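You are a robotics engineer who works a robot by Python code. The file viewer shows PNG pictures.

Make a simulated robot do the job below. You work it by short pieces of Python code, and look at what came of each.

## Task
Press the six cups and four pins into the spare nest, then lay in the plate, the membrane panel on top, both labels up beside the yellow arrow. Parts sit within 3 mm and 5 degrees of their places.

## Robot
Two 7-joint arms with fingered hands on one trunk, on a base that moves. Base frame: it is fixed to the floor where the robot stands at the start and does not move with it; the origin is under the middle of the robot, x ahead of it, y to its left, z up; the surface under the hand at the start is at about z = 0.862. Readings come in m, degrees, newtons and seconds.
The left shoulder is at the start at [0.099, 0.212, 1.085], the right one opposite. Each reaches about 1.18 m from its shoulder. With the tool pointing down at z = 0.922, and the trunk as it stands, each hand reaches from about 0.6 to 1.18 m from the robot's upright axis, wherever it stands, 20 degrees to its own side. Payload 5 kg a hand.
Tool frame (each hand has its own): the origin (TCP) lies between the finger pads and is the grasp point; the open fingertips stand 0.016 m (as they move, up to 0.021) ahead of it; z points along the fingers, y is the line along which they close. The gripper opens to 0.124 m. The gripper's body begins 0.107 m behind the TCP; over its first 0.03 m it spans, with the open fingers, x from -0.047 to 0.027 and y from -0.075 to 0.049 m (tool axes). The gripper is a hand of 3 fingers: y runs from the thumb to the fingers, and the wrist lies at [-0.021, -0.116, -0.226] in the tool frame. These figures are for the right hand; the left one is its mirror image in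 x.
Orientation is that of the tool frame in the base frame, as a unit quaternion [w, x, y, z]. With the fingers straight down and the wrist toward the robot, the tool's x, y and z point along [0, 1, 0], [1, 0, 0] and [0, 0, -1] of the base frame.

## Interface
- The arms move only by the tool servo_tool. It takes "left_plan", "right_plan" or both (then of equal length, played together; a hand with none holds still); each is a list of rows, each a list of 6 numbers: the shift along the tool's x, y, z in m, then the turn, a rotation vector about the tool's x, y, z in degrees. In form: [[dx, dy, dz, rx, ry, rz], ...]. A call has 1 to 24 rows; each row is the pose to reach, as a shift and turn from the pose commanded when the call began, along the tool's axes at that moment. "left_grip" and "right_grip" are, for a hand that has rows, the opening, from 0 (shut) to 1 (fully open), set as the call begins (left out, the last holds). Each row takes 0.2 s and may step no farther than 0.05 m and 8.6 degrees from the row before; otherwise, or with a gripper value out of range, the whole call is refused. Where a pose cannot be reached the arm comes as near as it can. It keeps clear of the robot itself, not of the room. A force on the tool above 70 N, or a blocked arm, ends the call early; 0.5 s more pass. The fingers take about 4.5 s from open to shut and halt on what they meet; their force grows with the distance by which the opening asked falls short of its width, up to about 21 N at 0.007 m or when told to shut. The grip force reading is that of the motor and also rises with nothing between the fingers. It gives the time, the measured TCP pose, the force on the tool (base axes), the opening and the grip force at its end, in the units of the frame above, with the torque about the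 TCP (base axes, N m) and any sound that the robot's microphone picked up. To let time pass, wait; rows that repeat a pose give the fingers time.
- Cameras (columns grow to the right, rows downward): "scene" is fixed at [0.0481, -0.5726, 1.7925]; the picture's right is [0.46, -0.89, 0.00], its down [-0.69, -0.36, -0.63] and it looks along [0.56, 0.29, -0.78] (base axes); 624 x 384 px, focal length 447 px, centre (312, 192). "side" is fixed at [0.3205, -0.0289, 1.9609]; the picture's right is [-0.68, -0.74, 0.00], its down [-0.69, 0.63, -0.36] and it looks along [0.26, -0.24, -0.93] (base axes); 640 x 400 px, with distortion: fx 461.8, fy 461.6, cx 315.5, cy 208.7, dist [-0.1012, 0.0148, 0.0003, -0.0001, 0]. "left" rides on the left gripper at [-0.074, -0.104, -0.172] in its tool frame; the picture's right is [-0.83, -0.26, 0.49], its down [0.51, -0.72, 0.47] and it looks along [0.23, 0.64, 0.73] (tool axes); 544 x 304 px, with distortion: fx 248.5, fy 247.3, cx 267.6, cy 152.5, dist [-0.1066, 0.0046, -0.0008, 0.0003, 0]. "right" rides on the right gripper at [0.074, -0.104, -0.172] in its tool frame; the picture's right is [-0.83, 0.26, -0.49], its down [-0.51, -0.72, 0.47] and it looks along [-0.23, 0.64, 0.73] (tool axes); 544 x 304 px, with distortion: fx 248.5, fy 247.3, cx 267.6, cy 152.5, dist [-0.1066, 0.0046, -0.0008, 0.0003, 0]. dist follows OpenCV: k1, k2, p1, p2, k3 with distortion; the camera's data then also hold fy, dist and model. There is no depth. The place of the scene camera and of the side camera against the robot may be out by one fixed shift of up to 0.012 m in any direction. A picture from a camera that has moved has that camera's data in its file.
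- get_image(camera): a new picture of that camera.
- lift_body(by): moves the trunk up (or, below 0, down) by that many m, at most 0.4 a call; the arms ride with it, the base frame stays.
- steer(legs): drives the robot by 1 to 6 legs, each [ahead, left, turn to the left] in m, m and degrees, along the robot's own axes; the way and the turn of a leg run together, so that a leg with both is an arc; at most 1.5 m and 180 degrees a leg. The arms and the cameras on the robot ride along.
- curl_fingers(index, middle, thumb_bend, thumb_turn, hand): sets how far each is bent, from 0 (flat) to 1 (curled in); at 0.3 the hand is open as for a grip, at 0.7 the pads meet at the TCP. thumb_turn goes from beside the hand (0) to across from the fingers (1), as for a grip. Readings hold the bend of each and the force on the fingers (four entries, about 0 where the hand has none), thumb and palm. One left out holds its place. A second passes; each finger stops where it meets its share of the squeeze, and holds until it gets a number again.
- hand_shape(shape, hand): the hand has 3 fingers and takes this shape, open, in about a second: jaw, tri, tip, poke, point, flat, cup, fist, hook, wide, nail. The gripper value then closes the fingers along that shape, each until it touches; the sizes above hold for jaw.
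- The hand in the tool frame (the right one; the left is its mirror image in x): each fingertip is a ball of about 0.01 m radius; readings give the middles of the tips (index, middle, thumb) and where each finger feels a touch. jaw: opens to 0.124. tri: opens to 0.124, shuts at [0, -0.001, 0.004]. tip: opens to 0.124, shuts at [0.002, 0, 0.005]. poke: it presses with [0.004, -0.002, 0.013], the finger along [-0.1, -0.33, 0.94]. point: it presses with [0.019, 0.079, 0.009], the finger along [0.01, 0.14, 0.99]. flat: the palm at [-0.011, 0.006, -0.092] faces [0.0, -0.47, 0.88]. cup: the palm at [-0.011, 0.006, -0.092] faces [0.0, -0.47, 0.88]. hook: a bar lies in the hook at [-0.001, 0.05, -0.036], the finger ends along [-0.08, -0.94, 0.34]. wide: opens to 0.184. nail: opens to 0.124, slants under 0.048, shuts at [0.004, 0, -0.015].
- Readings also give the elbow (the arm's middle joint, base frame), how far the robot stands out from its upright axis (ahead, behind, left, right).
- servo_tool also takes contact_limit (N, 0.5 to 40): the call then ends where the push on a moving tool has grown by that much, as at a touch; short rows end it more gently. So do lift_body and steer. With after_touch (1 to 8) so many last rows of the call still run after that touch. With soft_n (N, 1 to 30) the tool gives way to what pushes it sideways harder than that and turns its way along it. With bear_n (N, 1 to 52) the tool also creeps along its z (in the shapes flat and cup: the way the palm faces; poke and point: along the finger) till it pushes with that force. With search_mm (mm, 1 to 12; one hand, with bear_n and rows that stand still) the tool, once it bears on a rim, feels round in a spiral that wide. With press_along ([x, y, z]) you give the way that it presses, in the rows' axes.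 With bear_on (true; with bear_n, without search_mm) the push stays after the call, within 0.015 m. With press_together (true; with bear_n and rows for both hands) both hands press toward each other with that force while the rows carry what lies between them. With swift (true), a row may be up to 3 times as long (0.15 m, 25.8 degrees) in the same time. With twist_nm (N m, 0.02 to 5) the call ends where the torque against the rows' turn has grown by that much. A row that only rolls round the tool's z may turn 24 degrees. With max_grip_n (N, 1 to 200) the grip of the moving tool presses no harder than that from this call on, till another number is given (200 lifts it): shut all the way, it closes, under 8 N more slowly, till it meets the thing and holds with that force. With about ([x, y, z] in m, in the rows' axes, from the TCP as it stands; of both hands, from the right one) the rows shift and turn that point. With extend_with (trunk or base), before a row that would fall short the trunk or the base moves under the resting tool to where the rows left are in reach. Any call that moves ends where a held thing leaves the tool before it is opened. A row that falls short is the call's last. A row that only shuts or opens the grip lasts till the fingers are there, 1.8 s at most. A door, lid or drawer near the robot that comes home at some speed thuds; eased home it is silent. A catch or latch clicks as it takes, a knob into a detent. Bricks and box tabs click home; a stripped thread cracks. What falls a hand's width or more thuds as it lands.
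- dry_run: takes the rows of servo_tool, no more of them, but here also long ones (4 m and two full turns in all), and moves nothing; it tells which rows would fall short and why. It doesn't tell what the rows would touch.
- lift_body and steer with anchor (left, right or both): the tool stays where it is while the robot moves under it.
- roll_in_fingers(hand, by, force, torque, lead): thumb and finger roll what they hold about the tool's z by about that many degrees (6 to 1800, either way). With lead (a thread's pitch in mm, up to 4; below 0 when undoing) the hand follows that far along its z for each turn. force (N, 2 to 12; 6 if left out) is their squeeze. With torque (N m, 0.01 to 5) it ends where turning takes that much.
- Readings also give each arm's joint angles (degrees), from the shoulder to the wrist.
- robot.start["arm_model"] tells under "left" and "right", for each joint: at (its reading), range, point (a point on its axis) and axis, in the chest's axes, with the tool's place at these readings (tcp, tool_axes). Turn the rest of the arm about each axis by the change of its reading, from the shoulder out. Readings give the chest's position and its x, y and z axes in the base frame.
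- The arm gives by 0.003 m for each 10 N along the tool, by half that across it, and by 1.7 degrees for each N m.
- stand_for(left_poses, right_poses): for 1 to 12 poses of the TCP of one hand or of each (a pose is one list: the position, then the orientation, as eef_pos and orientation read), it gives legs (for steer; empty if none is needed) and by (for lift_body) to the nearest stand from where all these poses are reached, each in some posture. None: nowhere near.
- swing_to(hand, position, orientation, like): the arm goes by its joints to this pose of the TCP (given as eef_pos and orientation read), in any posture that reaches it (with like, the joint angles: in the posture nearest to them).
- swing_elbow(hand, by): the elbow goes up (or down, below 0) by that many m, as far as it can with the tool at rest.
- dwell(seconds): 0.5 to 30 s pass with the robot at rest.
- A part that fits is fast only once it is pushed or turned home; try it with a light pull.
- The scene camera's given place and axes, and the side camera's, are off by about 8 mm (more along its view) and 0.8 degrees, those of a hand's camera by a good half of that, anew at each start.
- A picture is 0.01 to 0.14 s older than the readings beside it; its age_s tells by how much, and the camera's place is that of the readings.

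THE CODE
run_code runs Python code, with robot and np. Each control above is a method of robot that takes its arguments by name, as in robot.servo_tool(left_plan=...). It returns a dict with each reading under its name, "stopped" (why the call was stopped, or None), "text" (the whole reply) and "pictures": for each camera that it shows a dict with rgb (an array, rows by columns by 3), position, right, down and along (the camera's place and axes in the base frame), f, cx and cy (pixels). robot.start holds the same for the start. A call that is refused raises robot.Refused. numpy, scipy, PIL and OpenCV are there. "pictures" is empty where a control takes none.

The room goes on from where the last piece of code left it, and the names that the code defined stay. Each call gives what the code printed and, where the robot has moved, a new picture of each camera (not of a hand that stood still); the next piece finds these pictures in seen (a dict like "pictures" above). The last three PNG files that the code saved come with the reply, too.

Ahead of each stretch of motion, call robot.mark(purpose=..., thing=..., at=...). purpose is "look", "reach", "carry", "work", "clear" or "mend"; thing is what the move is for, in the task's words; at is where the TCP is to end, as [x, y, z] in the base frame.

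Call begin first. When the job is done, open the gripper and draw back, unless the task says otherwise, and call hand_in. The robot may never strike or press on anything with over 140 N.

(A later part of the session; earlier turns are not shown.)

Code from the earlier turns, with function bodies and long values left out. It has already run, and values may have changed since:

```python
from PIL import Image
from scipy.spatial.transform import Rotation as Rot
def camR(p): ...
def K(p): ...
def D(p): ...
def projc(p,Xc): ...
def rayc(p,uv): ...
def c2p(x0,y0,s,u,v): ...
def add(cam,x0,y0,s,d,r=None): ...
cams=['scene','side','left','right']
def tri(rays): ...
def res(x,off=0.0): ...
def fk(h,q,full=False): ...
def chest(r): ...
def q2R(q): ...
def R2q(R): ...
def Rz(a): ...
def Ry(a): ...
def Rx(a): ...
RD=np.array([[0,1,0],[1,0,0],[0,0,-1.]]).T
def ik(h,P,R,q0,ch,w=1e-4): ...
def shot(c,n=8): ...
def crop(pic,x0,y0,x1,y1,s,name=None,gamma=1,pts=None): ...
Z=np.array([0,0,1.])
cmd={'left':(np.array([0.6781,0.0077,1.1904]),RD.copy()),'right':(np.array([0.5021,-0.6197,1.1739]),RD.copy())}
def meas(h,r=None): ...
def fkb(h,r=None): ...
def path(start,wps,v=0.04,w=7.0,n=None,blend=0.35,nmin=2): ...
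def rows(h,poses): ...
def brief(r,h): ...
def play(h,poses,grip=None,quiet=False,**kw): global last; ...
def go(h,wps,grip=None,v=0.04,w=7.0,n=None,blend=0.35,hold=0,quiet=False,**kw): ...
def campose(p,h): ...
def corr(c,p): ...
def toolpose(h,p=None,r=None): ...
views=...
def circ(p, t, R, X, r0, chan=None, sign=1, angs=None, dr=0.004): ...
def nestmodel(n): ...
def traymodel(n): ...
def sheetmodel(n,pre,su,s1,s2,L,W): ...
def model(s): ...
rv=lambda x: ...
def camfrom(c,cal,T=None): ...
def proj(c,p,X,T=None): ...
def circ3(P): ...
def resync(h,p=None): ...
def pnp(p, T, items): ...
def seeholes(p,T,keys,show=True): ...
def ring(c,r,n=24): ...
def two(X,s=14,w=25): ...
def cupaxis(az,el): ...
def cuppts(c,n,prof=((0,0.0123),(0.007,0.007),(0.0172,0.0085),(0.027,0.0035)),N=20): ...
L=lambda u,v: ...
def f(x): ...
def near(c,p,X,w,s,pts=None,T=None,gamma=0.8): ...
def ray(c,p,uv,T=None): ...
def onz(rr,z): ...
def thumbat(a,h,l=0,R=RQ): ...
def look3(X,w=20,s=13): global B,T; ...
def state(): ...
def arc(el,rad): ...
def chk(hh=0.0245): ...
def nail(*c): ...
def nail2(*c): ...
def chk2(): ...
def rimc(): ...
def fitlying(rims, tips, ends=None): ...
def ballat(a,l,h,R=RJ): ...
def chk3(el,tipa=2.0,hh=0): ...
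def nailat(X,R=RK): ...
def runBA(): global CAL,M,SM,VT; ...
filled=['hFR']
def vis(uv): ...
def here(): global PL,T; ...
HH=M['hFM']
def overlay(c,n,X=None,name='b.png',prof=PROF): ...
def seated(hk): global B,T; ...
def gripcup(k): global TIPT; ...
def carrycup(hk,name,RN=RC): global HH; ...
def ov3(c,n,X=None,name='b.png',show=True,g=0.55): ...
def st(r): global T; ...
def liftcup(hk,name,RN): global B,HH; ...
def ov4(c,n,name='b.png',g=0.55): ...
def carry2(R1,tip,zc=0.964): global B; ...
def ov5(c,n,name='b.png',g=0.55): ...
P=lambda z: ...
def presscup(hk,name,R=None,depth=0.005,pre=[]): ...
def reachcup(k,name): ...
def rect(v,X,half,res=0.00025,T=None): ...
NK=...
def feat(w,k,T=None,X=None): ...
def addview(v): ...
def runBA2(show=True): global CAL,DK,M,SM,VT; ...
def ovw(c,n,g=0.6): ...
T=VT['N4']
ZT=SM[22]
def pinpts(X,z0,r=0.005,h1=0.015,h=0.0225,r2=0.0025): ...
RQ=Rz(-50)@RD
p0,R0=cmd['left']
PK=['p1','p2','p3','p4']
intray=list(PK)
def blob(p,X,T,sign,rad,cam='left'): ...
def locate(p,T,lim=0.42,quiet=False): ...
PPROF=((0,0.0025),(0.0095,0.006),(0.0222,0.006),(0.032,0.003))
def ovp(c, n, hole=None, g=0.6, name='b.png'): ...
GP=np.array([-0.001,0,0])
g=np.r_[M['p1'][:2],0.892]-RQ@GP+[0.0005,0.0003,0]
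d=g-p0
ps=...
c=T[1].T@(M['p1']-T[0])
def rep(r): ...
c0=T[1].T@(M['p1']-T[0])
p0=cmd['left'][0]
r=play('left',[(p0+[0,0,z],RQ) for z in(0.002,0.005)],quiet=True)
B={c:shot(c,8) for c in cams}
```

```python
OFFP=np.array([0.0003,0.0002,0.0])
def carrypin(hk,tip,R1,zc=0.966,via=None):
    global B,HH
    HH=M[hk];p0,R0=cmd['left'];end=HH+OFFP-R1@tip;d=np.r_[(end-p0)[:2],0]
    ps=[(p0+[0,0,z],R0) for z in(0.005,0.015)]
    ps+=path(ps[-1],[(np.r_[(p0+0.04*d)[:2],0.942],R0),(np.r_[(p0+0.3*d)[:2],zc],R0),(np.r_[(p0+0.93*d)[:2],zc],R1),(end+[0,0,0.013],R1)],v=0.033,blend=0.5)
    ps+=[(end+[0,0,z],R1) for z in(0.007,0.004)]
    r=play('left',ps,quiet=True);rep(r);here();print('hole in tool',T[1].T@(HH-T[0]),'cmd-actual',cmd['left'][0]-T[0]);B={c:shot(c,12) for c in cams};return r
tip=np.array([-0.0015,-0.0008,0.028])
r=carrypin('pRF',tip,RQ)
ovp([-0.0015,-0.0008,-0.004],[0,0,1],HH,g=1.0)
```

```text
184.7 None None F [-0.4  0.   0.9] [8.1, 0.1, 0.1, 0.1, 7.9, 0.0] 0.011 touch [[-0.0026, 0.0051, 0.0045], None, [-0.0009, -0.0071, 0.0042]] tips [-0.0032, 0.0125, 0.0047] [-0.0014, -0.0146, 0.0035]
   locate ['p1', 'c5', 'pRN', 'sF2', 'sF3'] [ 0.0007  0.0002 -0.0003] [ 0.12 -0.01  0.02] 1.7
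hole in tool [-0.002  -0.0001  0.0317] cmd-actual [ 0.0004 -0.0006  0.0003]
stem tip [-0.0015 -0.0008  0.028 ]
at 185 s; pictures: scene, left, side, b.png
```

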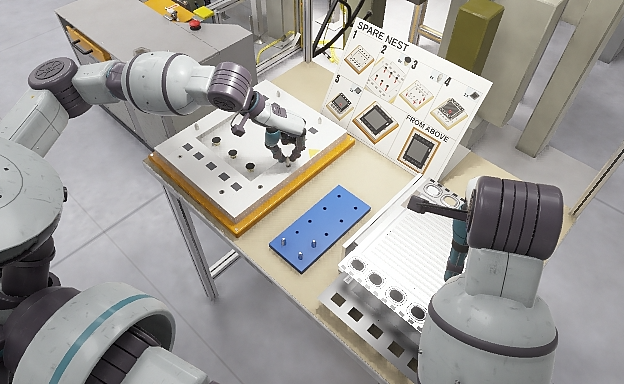

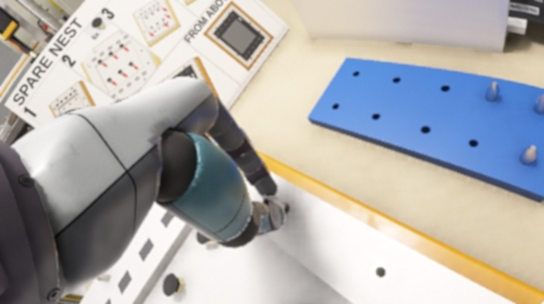

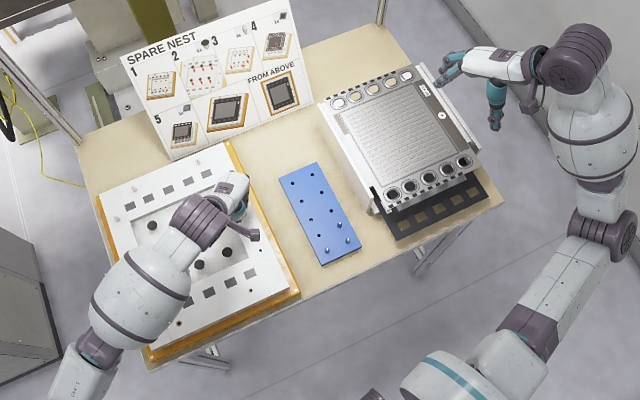

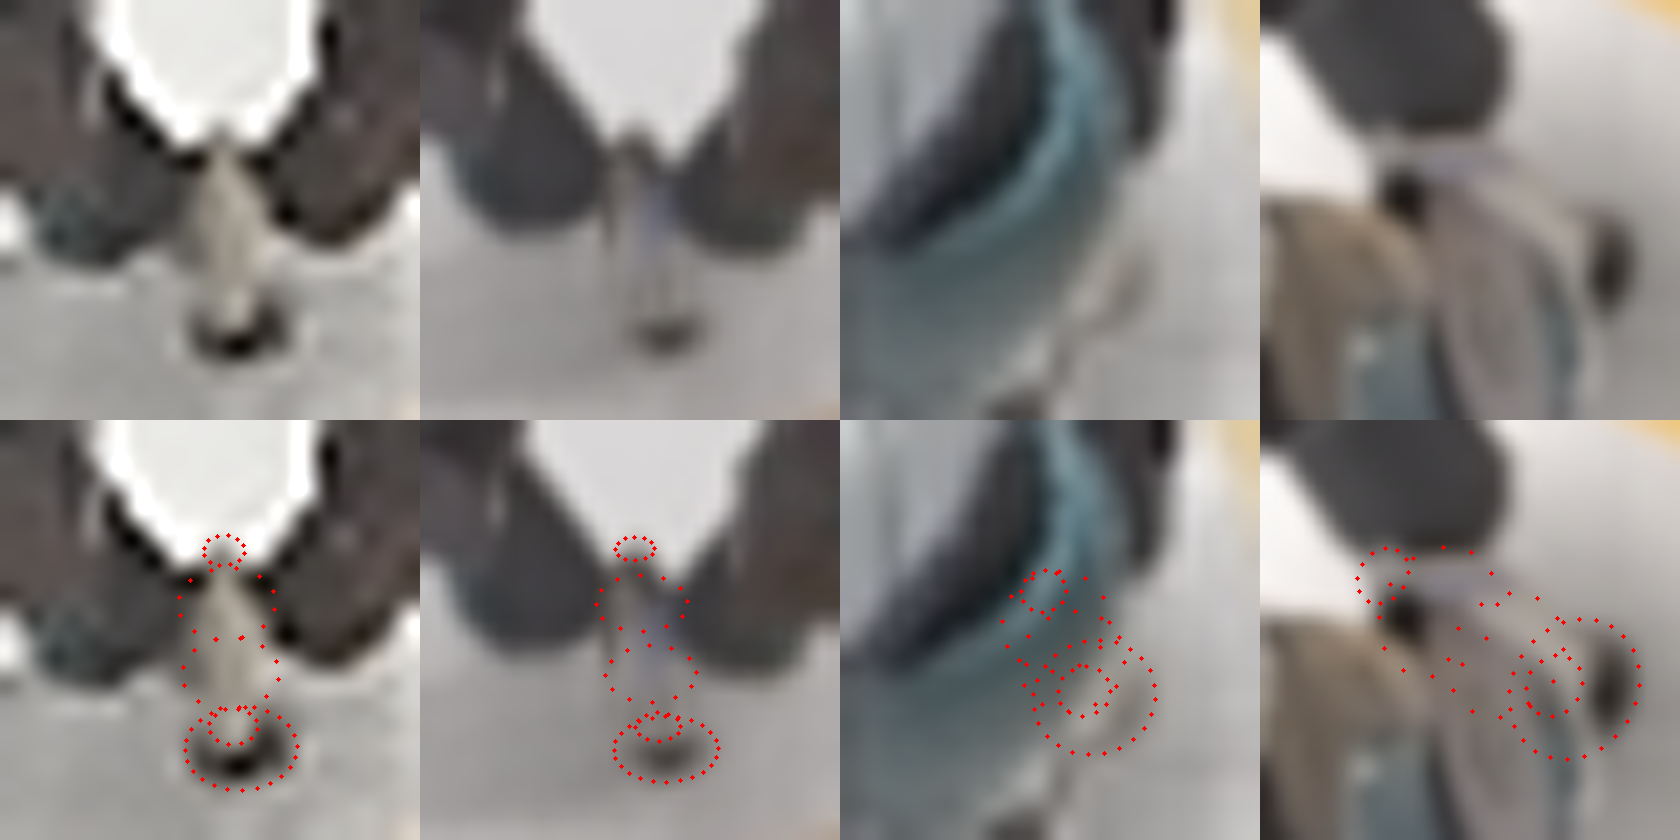

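```python
p0=cmd['left'][0]+RQ@np.array([-0.0003,0.0004,0])
r=play('left',[(p0-[0,0,z],RQ) for z in(0.002,0.005,0.008)],quiet=True);rep(r)
if abs(r['left_force'][2])<2 and r['left_grip_width']>0.009:
    here();B={c:shot(c,8) for c in cams};ovp([-0.0015,-0.0008,-0.0025],[0,0,1],HH,g=1.0,name='a.png');print('hole in tool',T[1].T@(HH-T[0]))
    robot.mark(purpose='work',thing='pin 1',at=[float(v) for v in HH+[0,0,0.019]])
    r=play('left',[(p0-[0,0,z],RQ) for z in(0.011,0.0135,0.0155,0.0155)],quiet=True);rep(r)
here();B={c:shot(c,8) for c in cams};print('hole in tool',T[1].T@(HH-T[0]));ovp(T[1].T@(HH+[0,0,0.0222]-T[0]),[0,0,1],HH,g=1.0)
```

```text
185.6 None None F [ 1.6 -0.9 -7.4] [9.4, 0.1, 0.0, 0.1, 9.6, 0.0] 0.0111 touch [[-0.0027, 0.0049, 0.0056], None, [-0.001, -0.006, 0.0036]] tips [-0.0032, 0.0125, 0.0047] [-0.0014, -0.0146, 0.0035]
   locate ['p1', 'c3', 'c5', 'pRN', 'sF3'] [-0.0002 -0.     -0.0003] [ 0.32  0.   -0.02] 2.2
hole in tool [-0.0014 -0.0013  0.0269]
stem tip [-0.0013 -0.0013  0.0367]
at 186 s; pictures: scene, left, side, b.png
```

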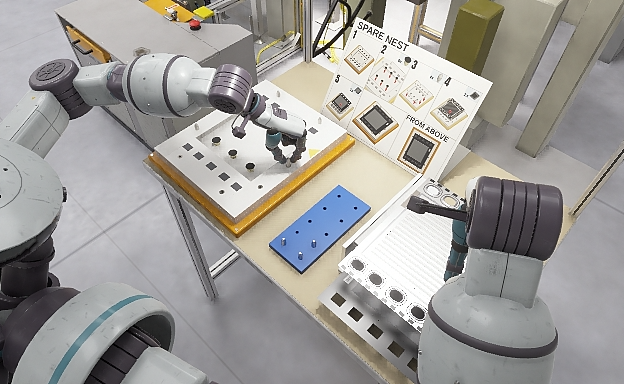

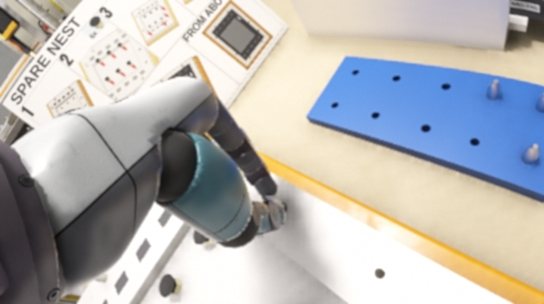

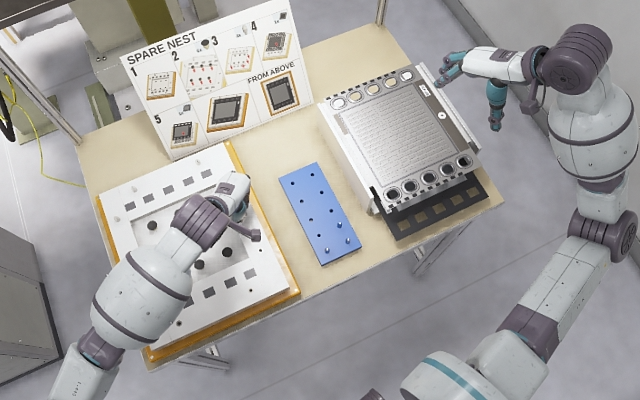

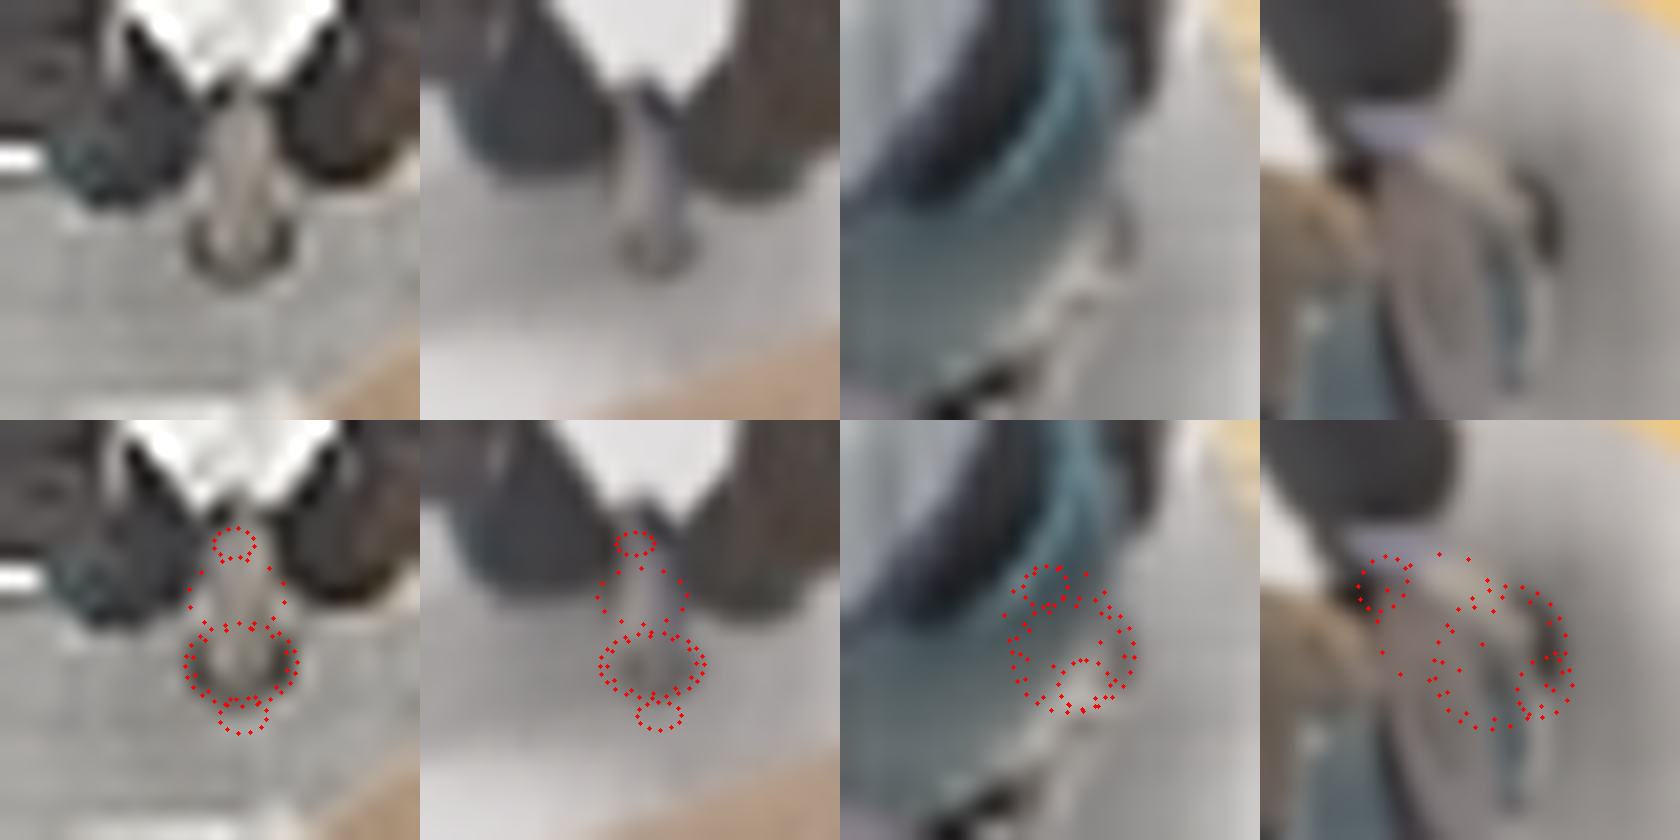

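```python
p0=cmd['left'][0];sh=RQ@np.array([0.0007,-0.0012,0])
r=play('left',[(p0+[0,0,0.004],RQ),(p0+sh+[0,0,0.0045],RQ),(p0+sh+[0,0,0.003],RQ),(p0+sh+[0,0,0.0],RQ)],quiet=True);rep(r)
here();B={c:shot(c,8) for c in cams};print('hole in tool',T[1].T@(HH-T[0]));ovp([-0.0015,-0.0008,-0.0035],[0,0,1],HH,g=1.0)
```

```text
186.8 None None F [-0.9  0.6 -3.8] [9.1, 0.0, 0.0, 0.1, 8.8, 0.0] 0.011 touch [[-0.0034, 0.005, 0.0053], None, [-0.0004, -0.0062, 0.0043]] tips [-0.0032, 0.0125, 0.0047] [-0.0014, -0.0146, 0.0035]
   locate ['p1', 'c3', 'c5', 'pRN', 'sF2', 'sF3'] [-0.0004  0.0004 -0.0003] [ 0.22  0.   -0.04] 2.4
hole in tool [-0.0022 -0.0003  0.0242]
stem tip [-0.0015 -0.0008  0.0285]
at 187 s; pictures: scene, side, b.png
```

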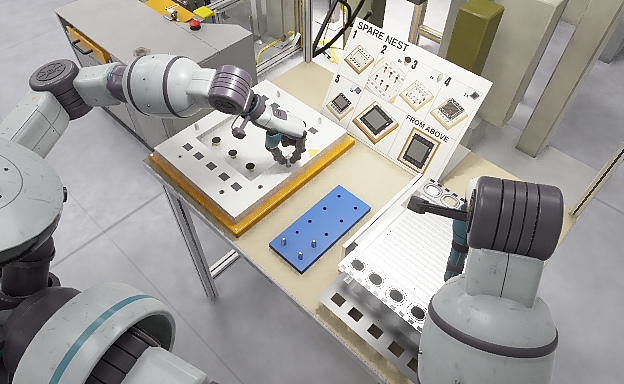

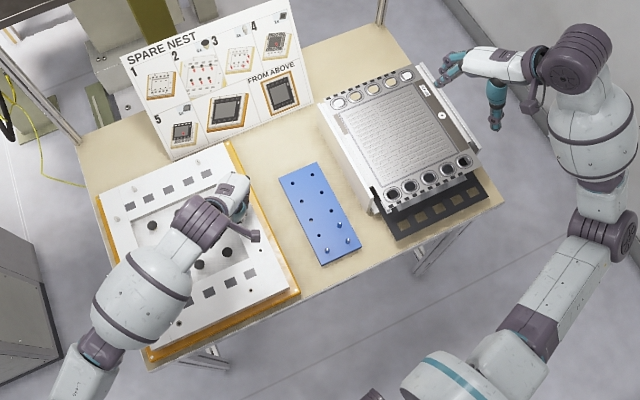

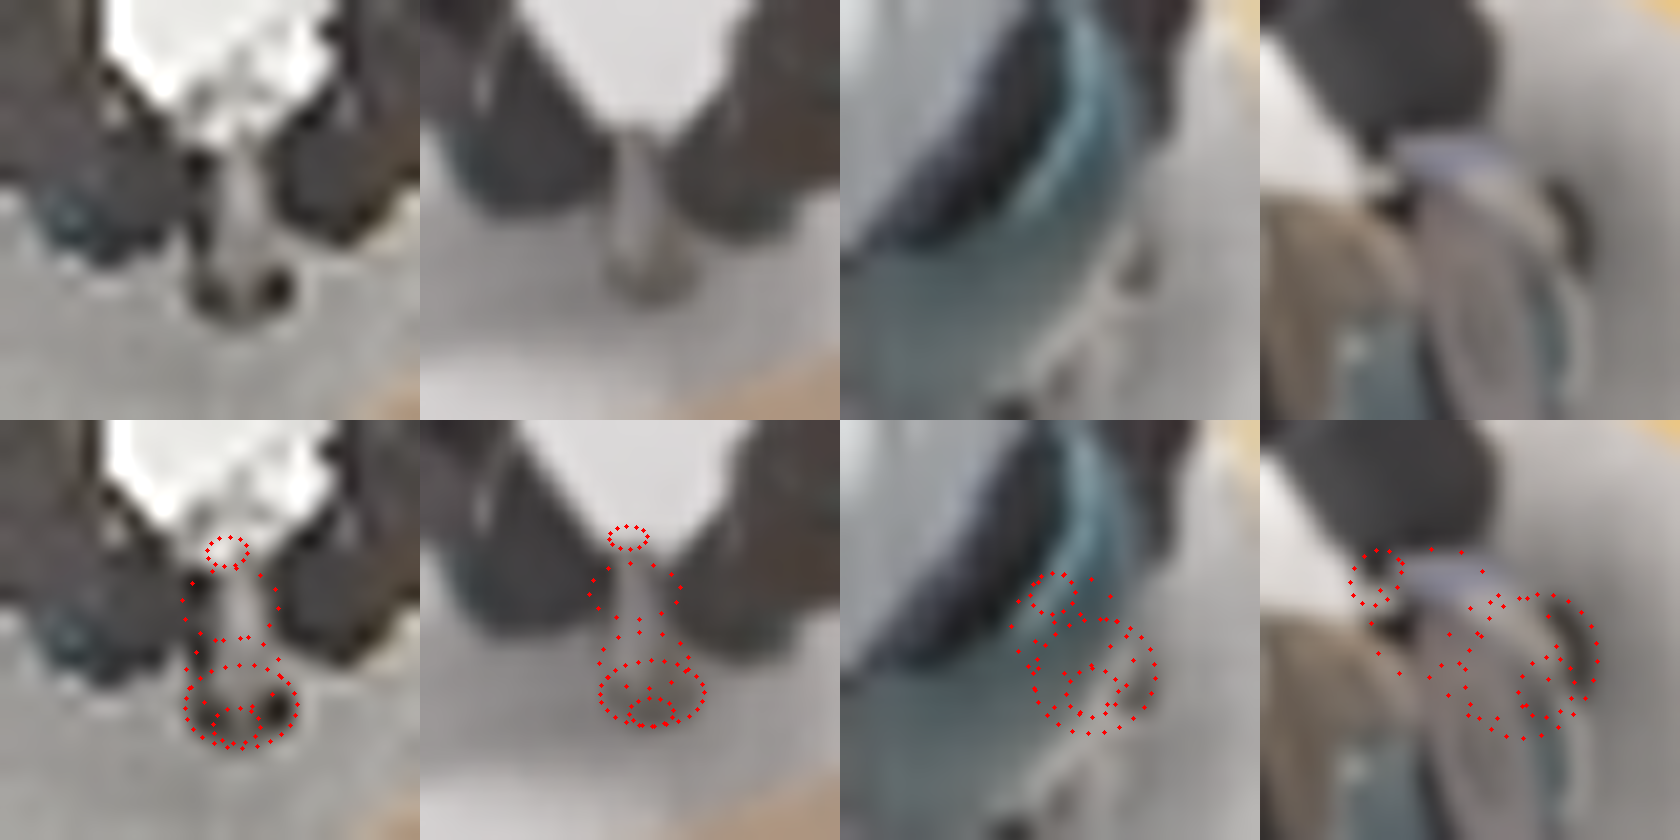

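```python
p0=cmd['left'][0]+RQ@np.array([-0.0003,0.0002,0])
robot.mark(purpose='work',thing='pin 1',at=[float(v) for v in HH+[0,0,0.019]])
r=play('left',[(p0-[0,0,z],RQ) for z in(0.002,0.0045,0.0065,0.0075)],quiet=True);rep(r)
here();B={c:shot(c,8) for c in cams};print('hole in tool',T[1].T@(HH-T[0]));ovp(T[1].T@(HH+[0,0,0.0222]-T[0]),[0,0,1],HH,g=1.0)
```

```text
187.8 None None F [ 0.9  0.1 -7.4] [10.0, 0.1, 0.0, 0.0, 9.7, 0.0] 0.0111 touch [[-0.0026, 0.0041, 0.0055], None, [0.0001, -0.0063, 0.0026]] tips [-0.0032, 0.0125, 0.0047] [-0.0014, -0.0146, 0.0035]
   locate ['p1', 'c3', 'c5', 'pRN', 'sF2', 'sF3'] [-0.      0.0003  0.0001] [ 0.26 -0.01  0.01] 2.2
hole in tool [-0.0019 -0.0007  0.02  ]
stem tip [-0.0018 -0.0007  0.0298]
at 188 s; pictures: scene, left, side, b.png
```

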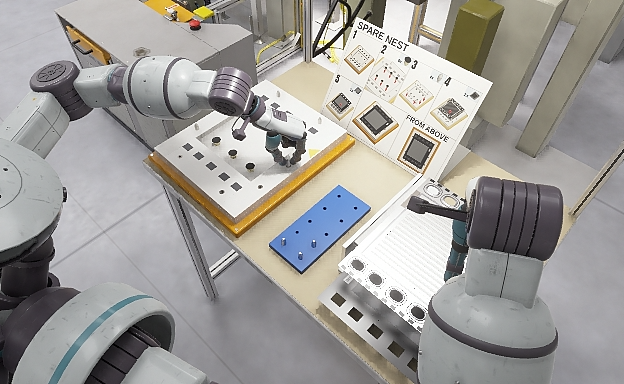

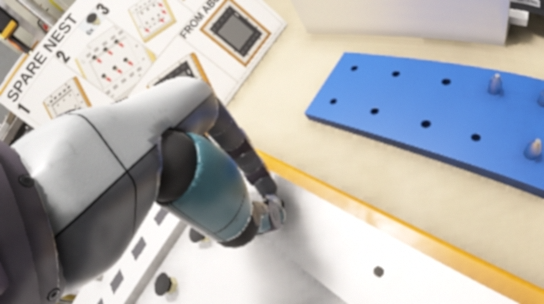

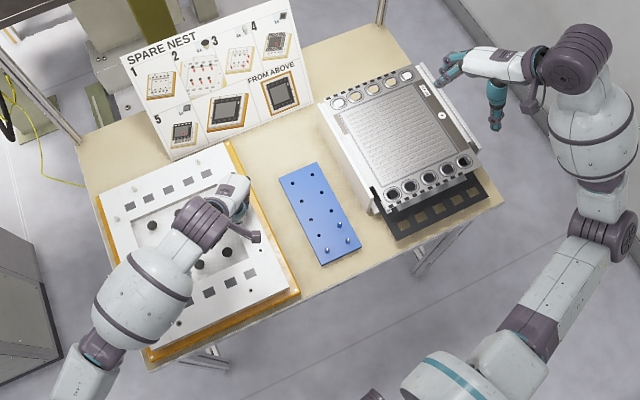

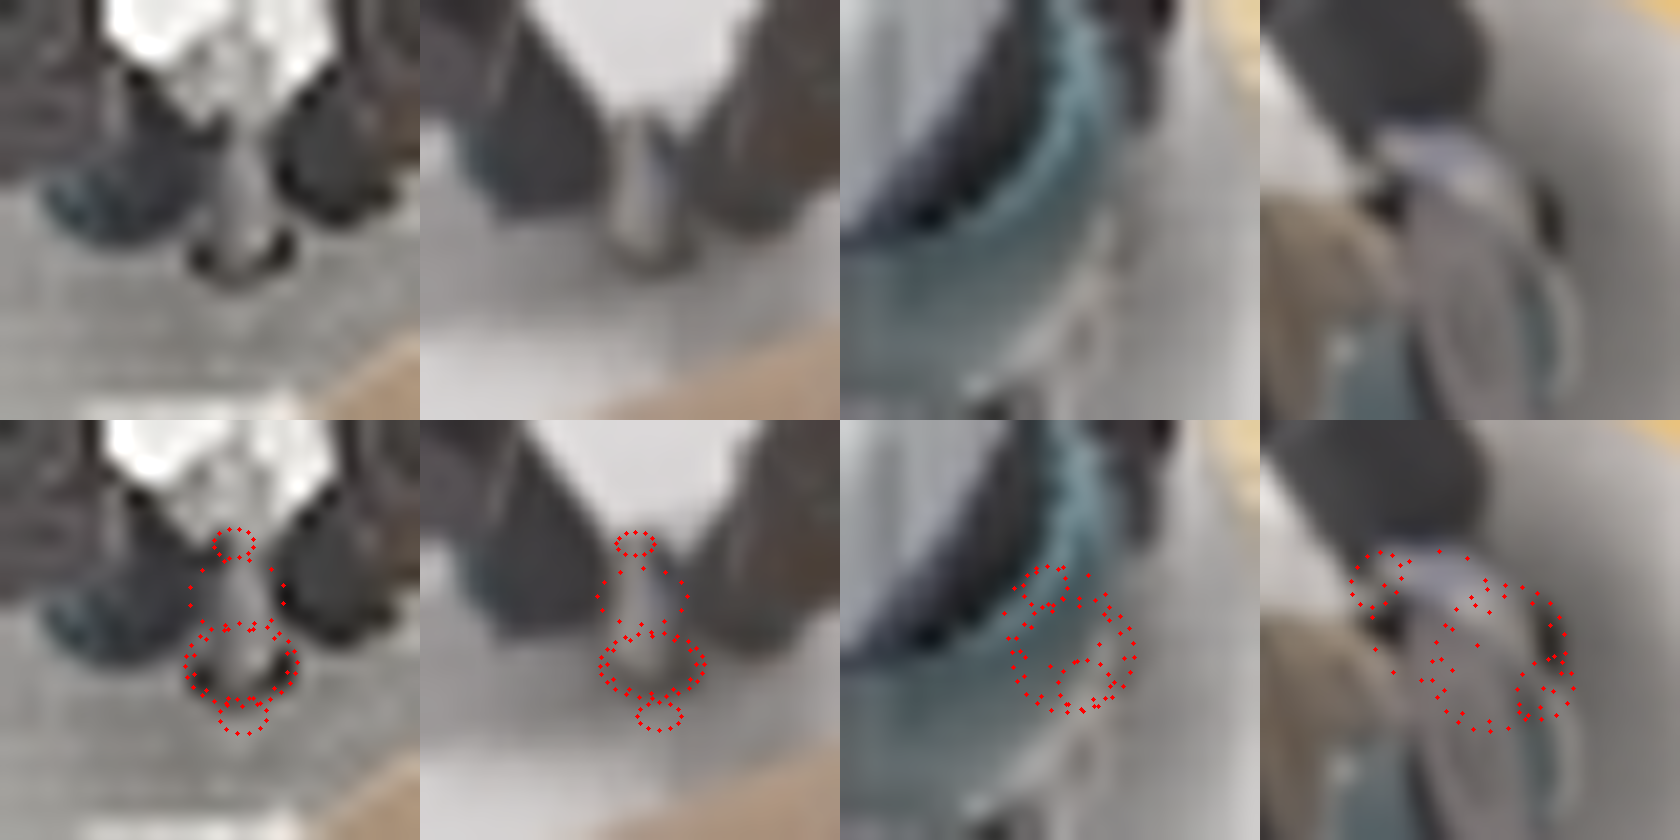

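```python
def about(pose,X,dR):
    return (X+pose[1]@dR@pose[1].T@(pose[0]-X),pose[1]@dR)
c=cmd['left'];X=c[0]+c[1]@np.array([-0.0019,-0.0007,0.022])
ps=[]
for a,z in[(-1.5,-0.0005),(-3.5,0.0005),(-3.5,0.002),(-3.5,0.002)]:
    q=about(c,X,Rx(a));ps.append((q[0]-[0,0,z],q[1]))
r=play('left',ps,quiet=True);rep(r)
here();B={c:shot(c,8) for c in cams};print('hole in tool',T[1].T@(HH-T[0]));ovp(T[1].T@(HH+[0,0,0.0222]-T[0]),T[1].T@-Z,HH,g=1.0)
```

```text
188.7 None None F [ 0.8  0.3 -9.2] [10.7, 0.1, 0.0, 0.0, 9.9, 0.0] 0.0112 touch [[-0.0035, 0.0052, 0.0041], None, [-0.0009, -0.0063, 0.0034]] tips [-0.0032, 0.0125, 0.0047] [-0.0013, -0.0134, 0.0026]
   locate ['p1', 'c3', 'c5', 'pRN', 'sF2', 'sF3'] [ 0.0012  0.0003 -0.0005] [0.18 0.03 0.04] 2.2
hole in tool [-0.0019 -0.0008  0.0193]
stem tip [-0.0019 -0.0014  0.0291]
at 189 s; pictures: scene, left, side, b.png
```

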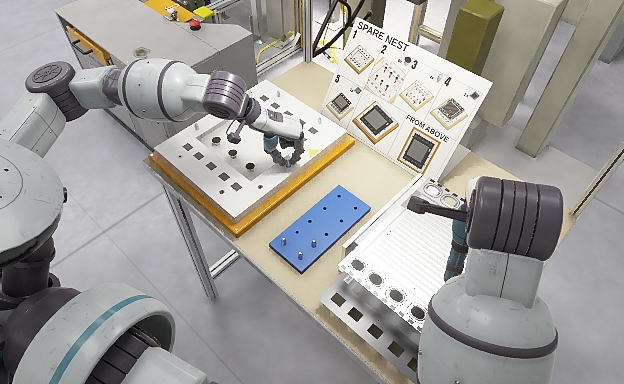

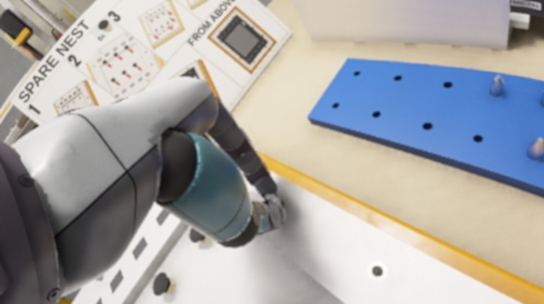

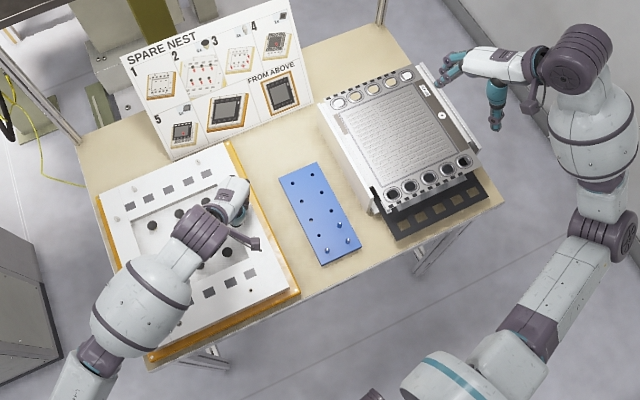

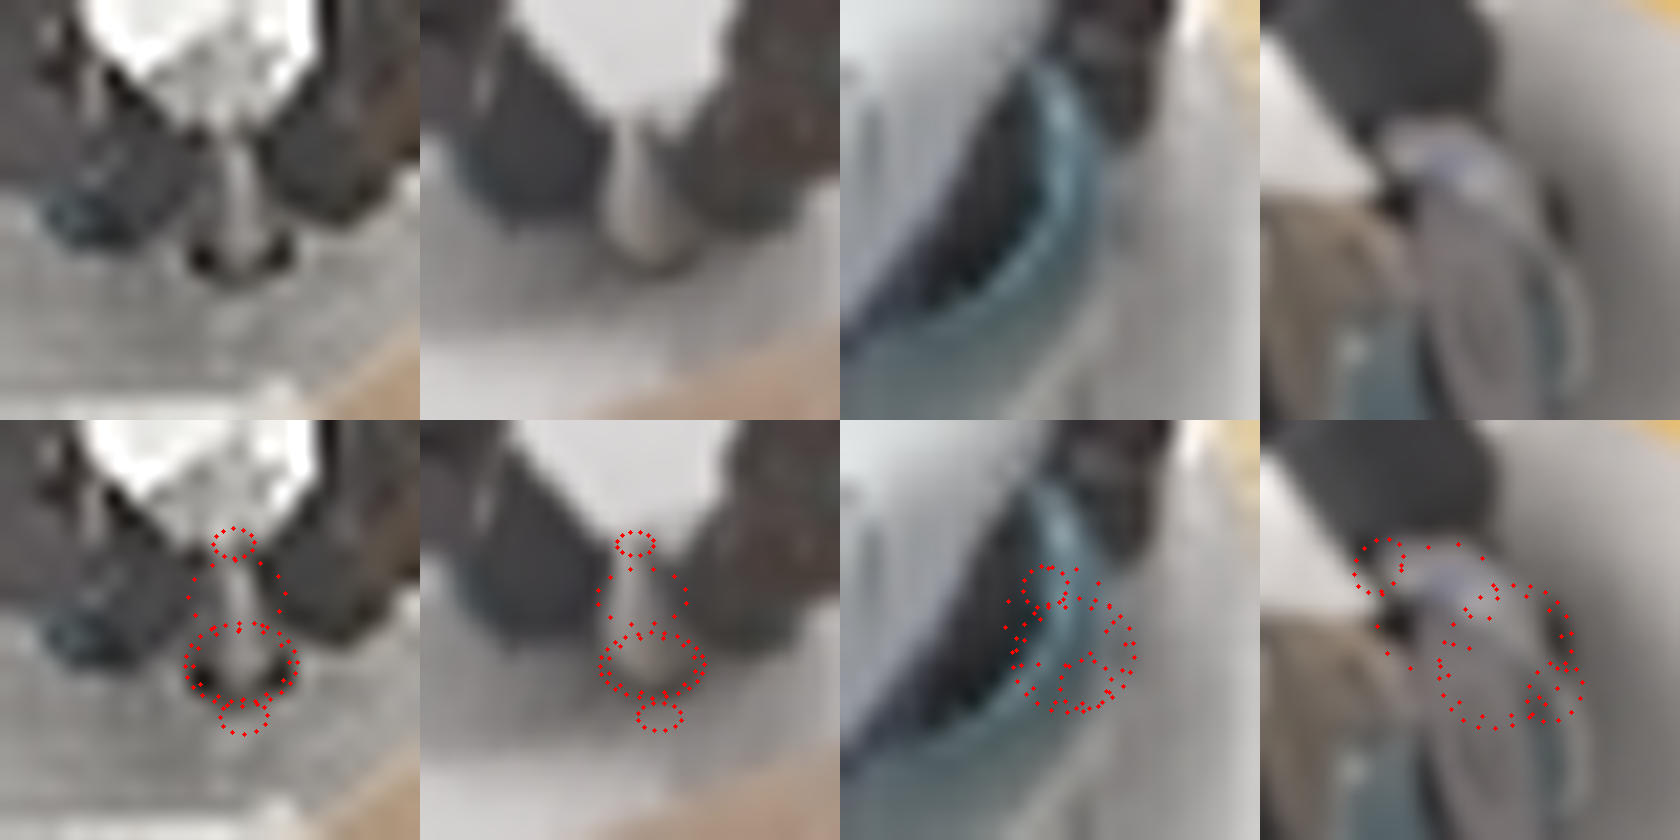

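```python
c=cmd['left']
r=play('left',[(c[0]-[0,0,z],c[1]) for z in(0.001,0.002,0.0032,0.0032)],grip=0,max_grip_n=16,quiet=True);rep(r)
here();B={c:shot(c,8) for c in cams};print('hole in tool',T[1].T@(HH-T[0]));ovp(T[1].T@(HH+[0,0,0.0222]-T[0]),T[1].T@-Z,HH,g=1.0)
```

```text
189.8 None None F [  0.8   0.7 -13. ] [16.3, 0.0, 0.0, 0.1, 15.6, 0.0] 0.0096 touch [[-0.0027, 0.0059, 0.0048], None, [-0.001, -0.0062, 0.0027]] tips [-0.0032, 0.0125, 0.0047] [-0.0014, -0.0131, 0.0032]
   locate ['p1', 'c3', 'c5', 'pRN', 'sF2', 'sF3'] [ 0.0012 -0.0001 -0.0004] [0.22 0.02 0.03] 2.1
hole in tool [-0.0016 -0.0003  0.0183]
stem tip [-0.0016 -0.0009  0.028 ]
at 190 s; pictures: scene, side, b.png
```

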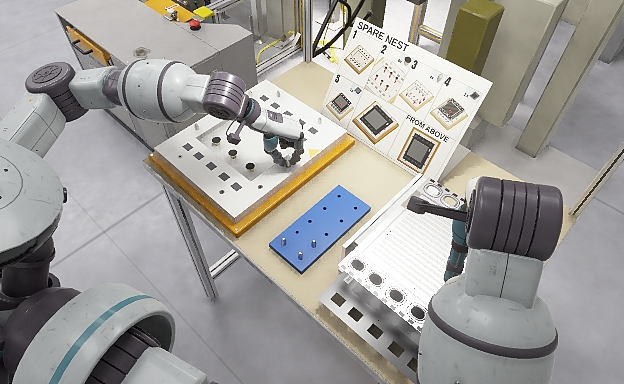

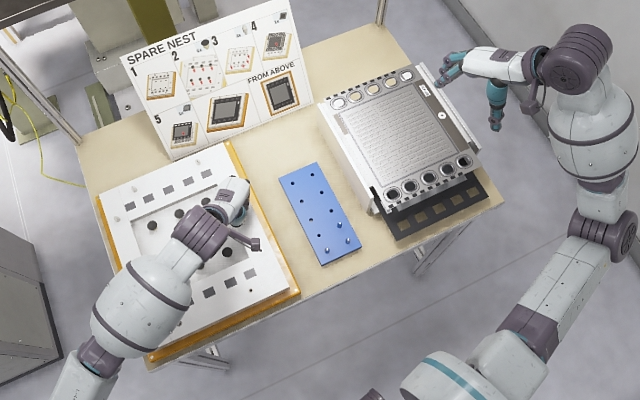

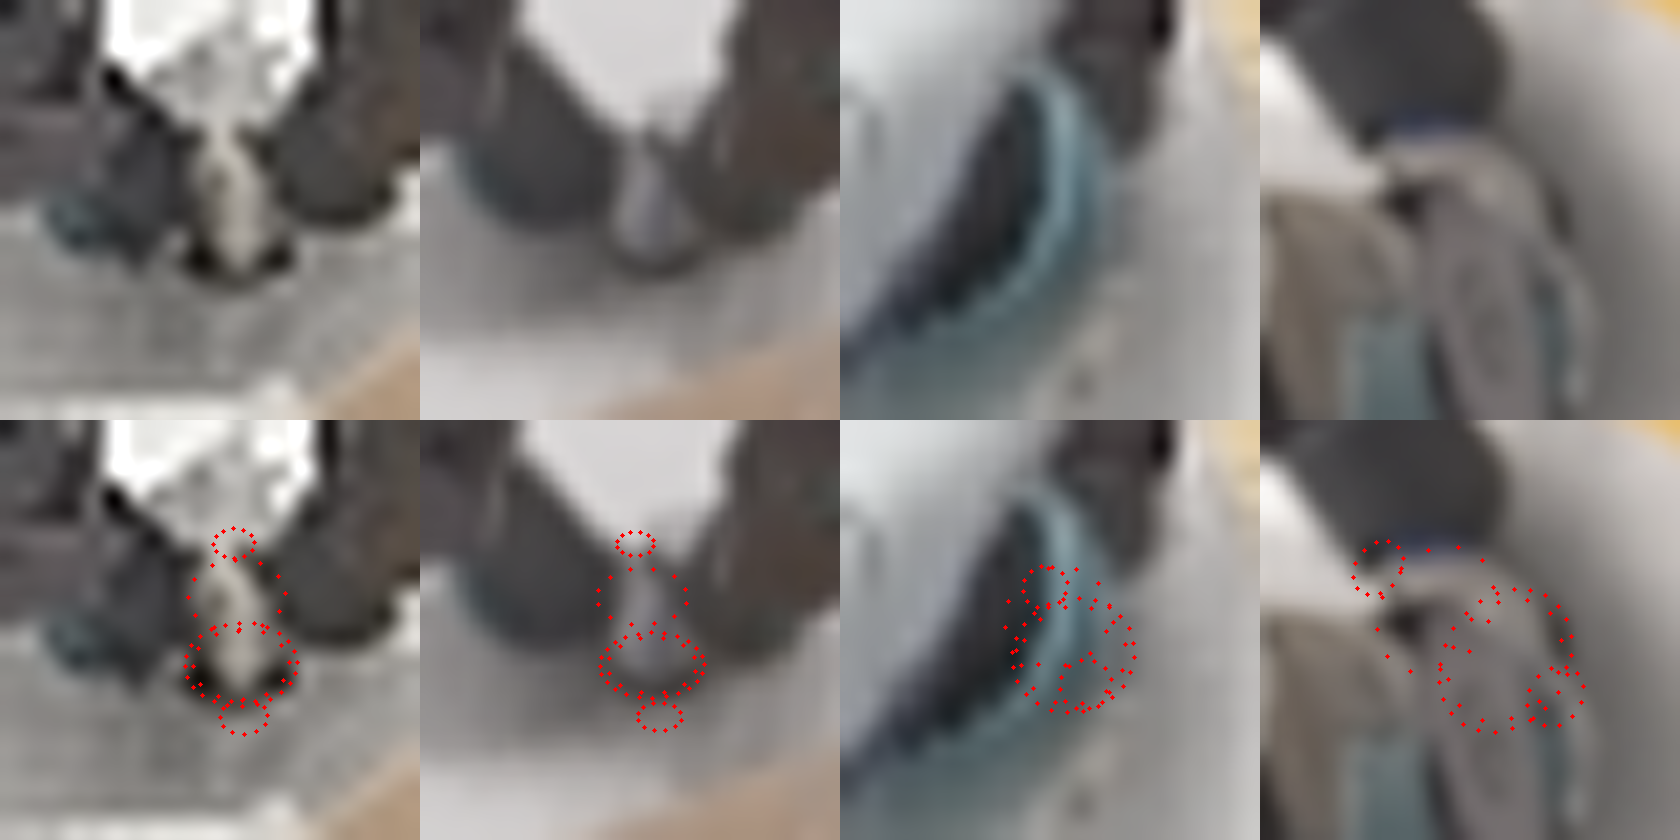

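```python
c=cmd['left'];print(c[0]-T[0])
r=play('left',[(c[0]+[0,0,z],c[1]) for z in(0.004,0.007)],quiet=True);rep(r)
r=play('left',[cmd['left']],grip=0.17,quiet=True);rep(r)
c=cmd['left']
r=play('left',[(c[0]+[0,0,z],c[1]) for z in(0.003,0.005)],quiet=True);rep(r)
here();B={c:shot(c,12) for c in cams};print('hole in tool',T[1].T@(HH-T[0]),cmd['left'][0]-T[0]);ovp(T[1].T@(HH+[0,0,0.0222]-T[0]),T[1].T@-Z,HH,g=1.0)
```

```text
[ 0.0002  0.0005 -0.007 ]
190.5 None None F [ 0.1  2.1 -2.4] [14.7, 0.0, 0.1, 0.0, 14.0, 0.1] 0.0093 touch [[-0.0034, 0.0058, 0.0056], None, [-0.0016, -0.0056, 0.0033]] tips [-0.0032, 0.0125, 0.0047] [-0.0009, -0.0141, 0.0032]
192.0 None None F [0.5 0.5 0.7] [0.0, 0.0, 0.0, 0.0, 0.0, 0.0] 0.0209 touch None tips [-0.0022, 0.0198, 0.0054] [0.0, -0.0216, 0.0038]
192.7 None None F [ 0.3 -0.4  1. ] [0.0, 0.1, 0.0, 0.1, 0.0, 0.0] 0.0199 touch None tips [-0.0022, 0.0198, 0.0054] [0.0, -0.0216, 0.0038]
   locate ['p1', 'c3', 'c5', 'pRN', 'sF2', 'sF3'] [ 0.0006  0.0007 -0.0007] [0.22 0.01 0.04] 1.7
hole in tool [-0.0021  0.0003  0.0224] [ 0.0002 -0.0004  0.0009]
stem tip [-0.0021 -0.0003  0.0322]
at 193 s; pictures: scene, left, side, b.png
```

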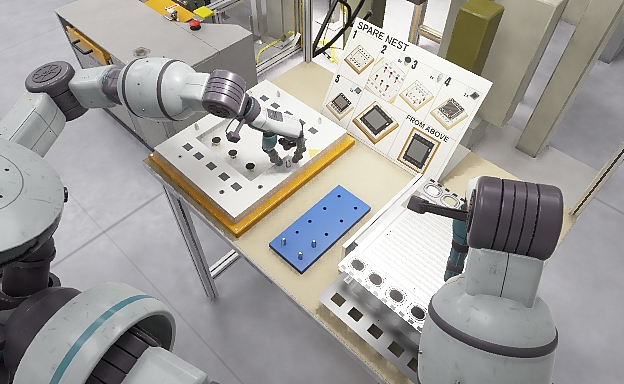

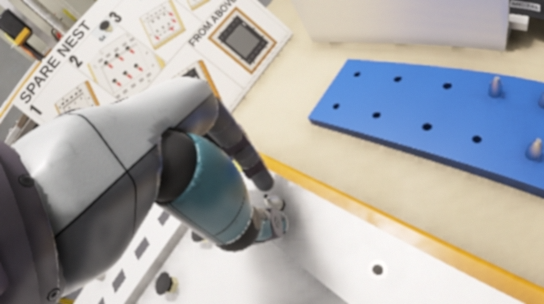

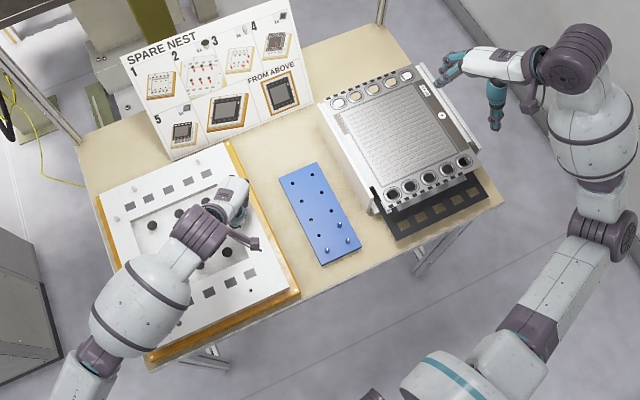

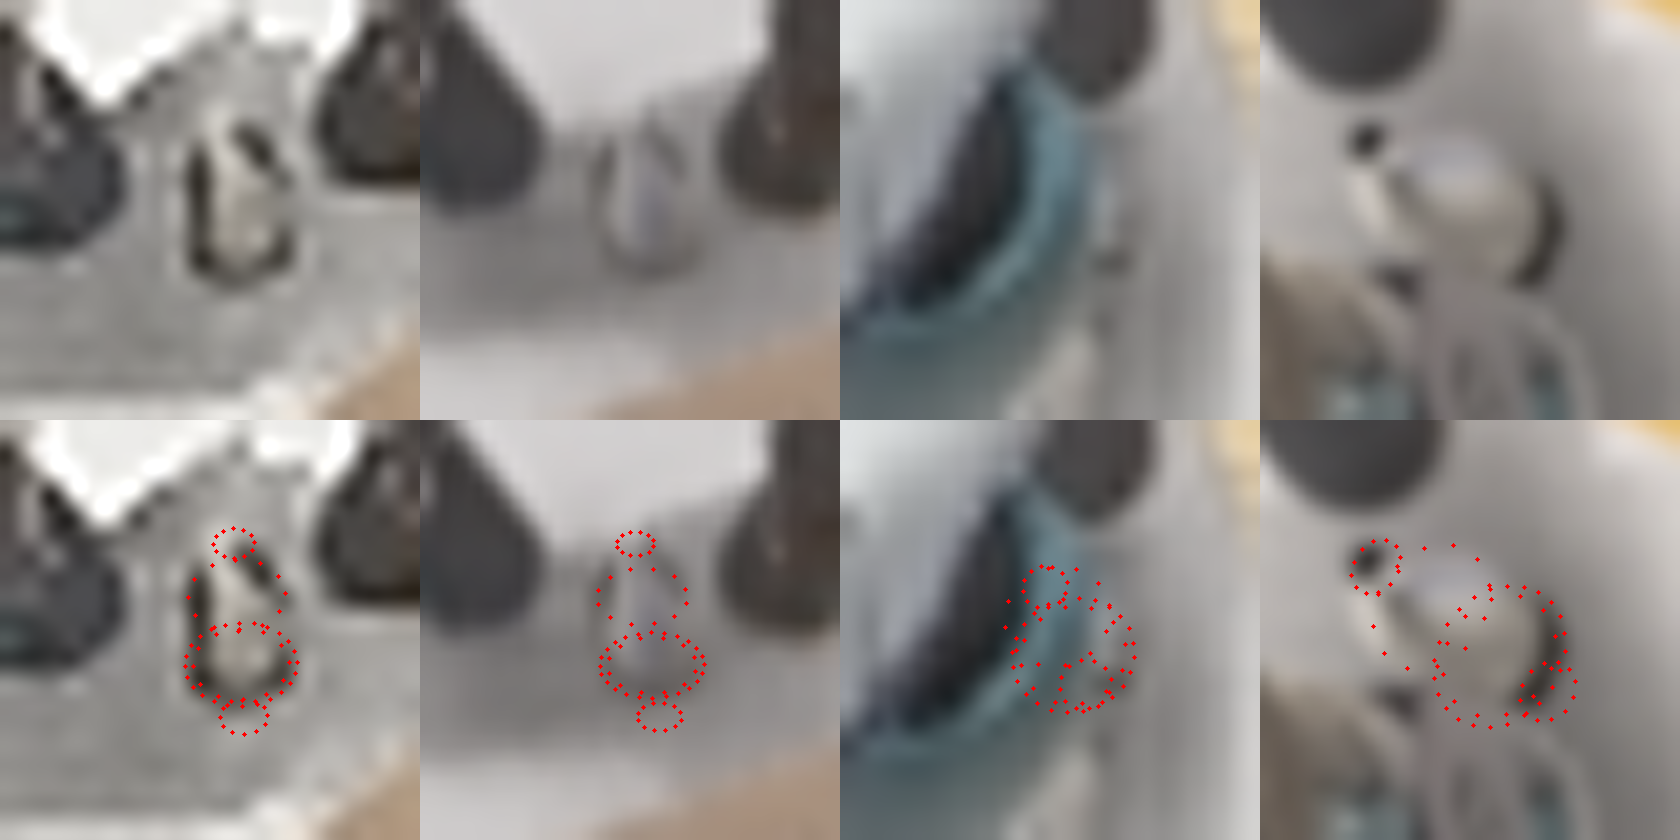

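```python
c=cmd['left'];c=(c[0]+c[1]@np.array([-0.0004,0.0018,0])+[0,0,0.0015],c[1])
r=play('left',[c],quiet=True)
r=play('left',[c],grip=0,max_grip_n=16,quiet=True);rep(r)
r=play('left',[(c[0]-[0,0,z],c[1]) for z in(0.002,0.005,0.008,0.010)],quiet=True);rep(r)
here();B={c:shot(c,12) for c in cams};print('hole in tool',T[1].T@(HH-T[0]),cmd['left'][0]-T[0]);ovp(T[1].T@(HH+[0,0,0.0222]-T[0]),T[1].T@-Z,HH,g=1.0)
```

```text
194.7 None None F [ 0.8 -0.1 -0.8] [12.9, 0.0, 0.1, 0.1, 13.7, 0.0] 0.0059 touch [[-0.0034, 0.0056, 0.007], None, [-0.0013, -0.0048, 0.0076]] tips [-0.0032, 0.011, 0.0048] [-0.0001, -0.0122, 0.0033]
195.9 None snap F [-0.5 -0.8 -9.9] [16.0, 0.0, 0.0, 0.0, 17.4, 0.0] 0.0059 touch [[-0.0023, 0.0064, 0.0069], None, [-0.0002, -0.0046, 0.0074]] tips [-0.0037, 0.0113, 0.0054] [0.0002, -0.0127, 0.003]
   locate ['p1', 'c3', 'c5', 'pRN', 'sF2', 'sF3'] [ 0.0008 -0.0003 -0.0003] [0.21 0.03 0.04] 2.2
hole in tool [-0.0018 -0.0007  0.0202] [ 0.0006 -0.001  -0.0053]
stem tip [-0.0019 -0.0013  0.0299]
at 196 s; pictures: scene, left, side, b.png
```

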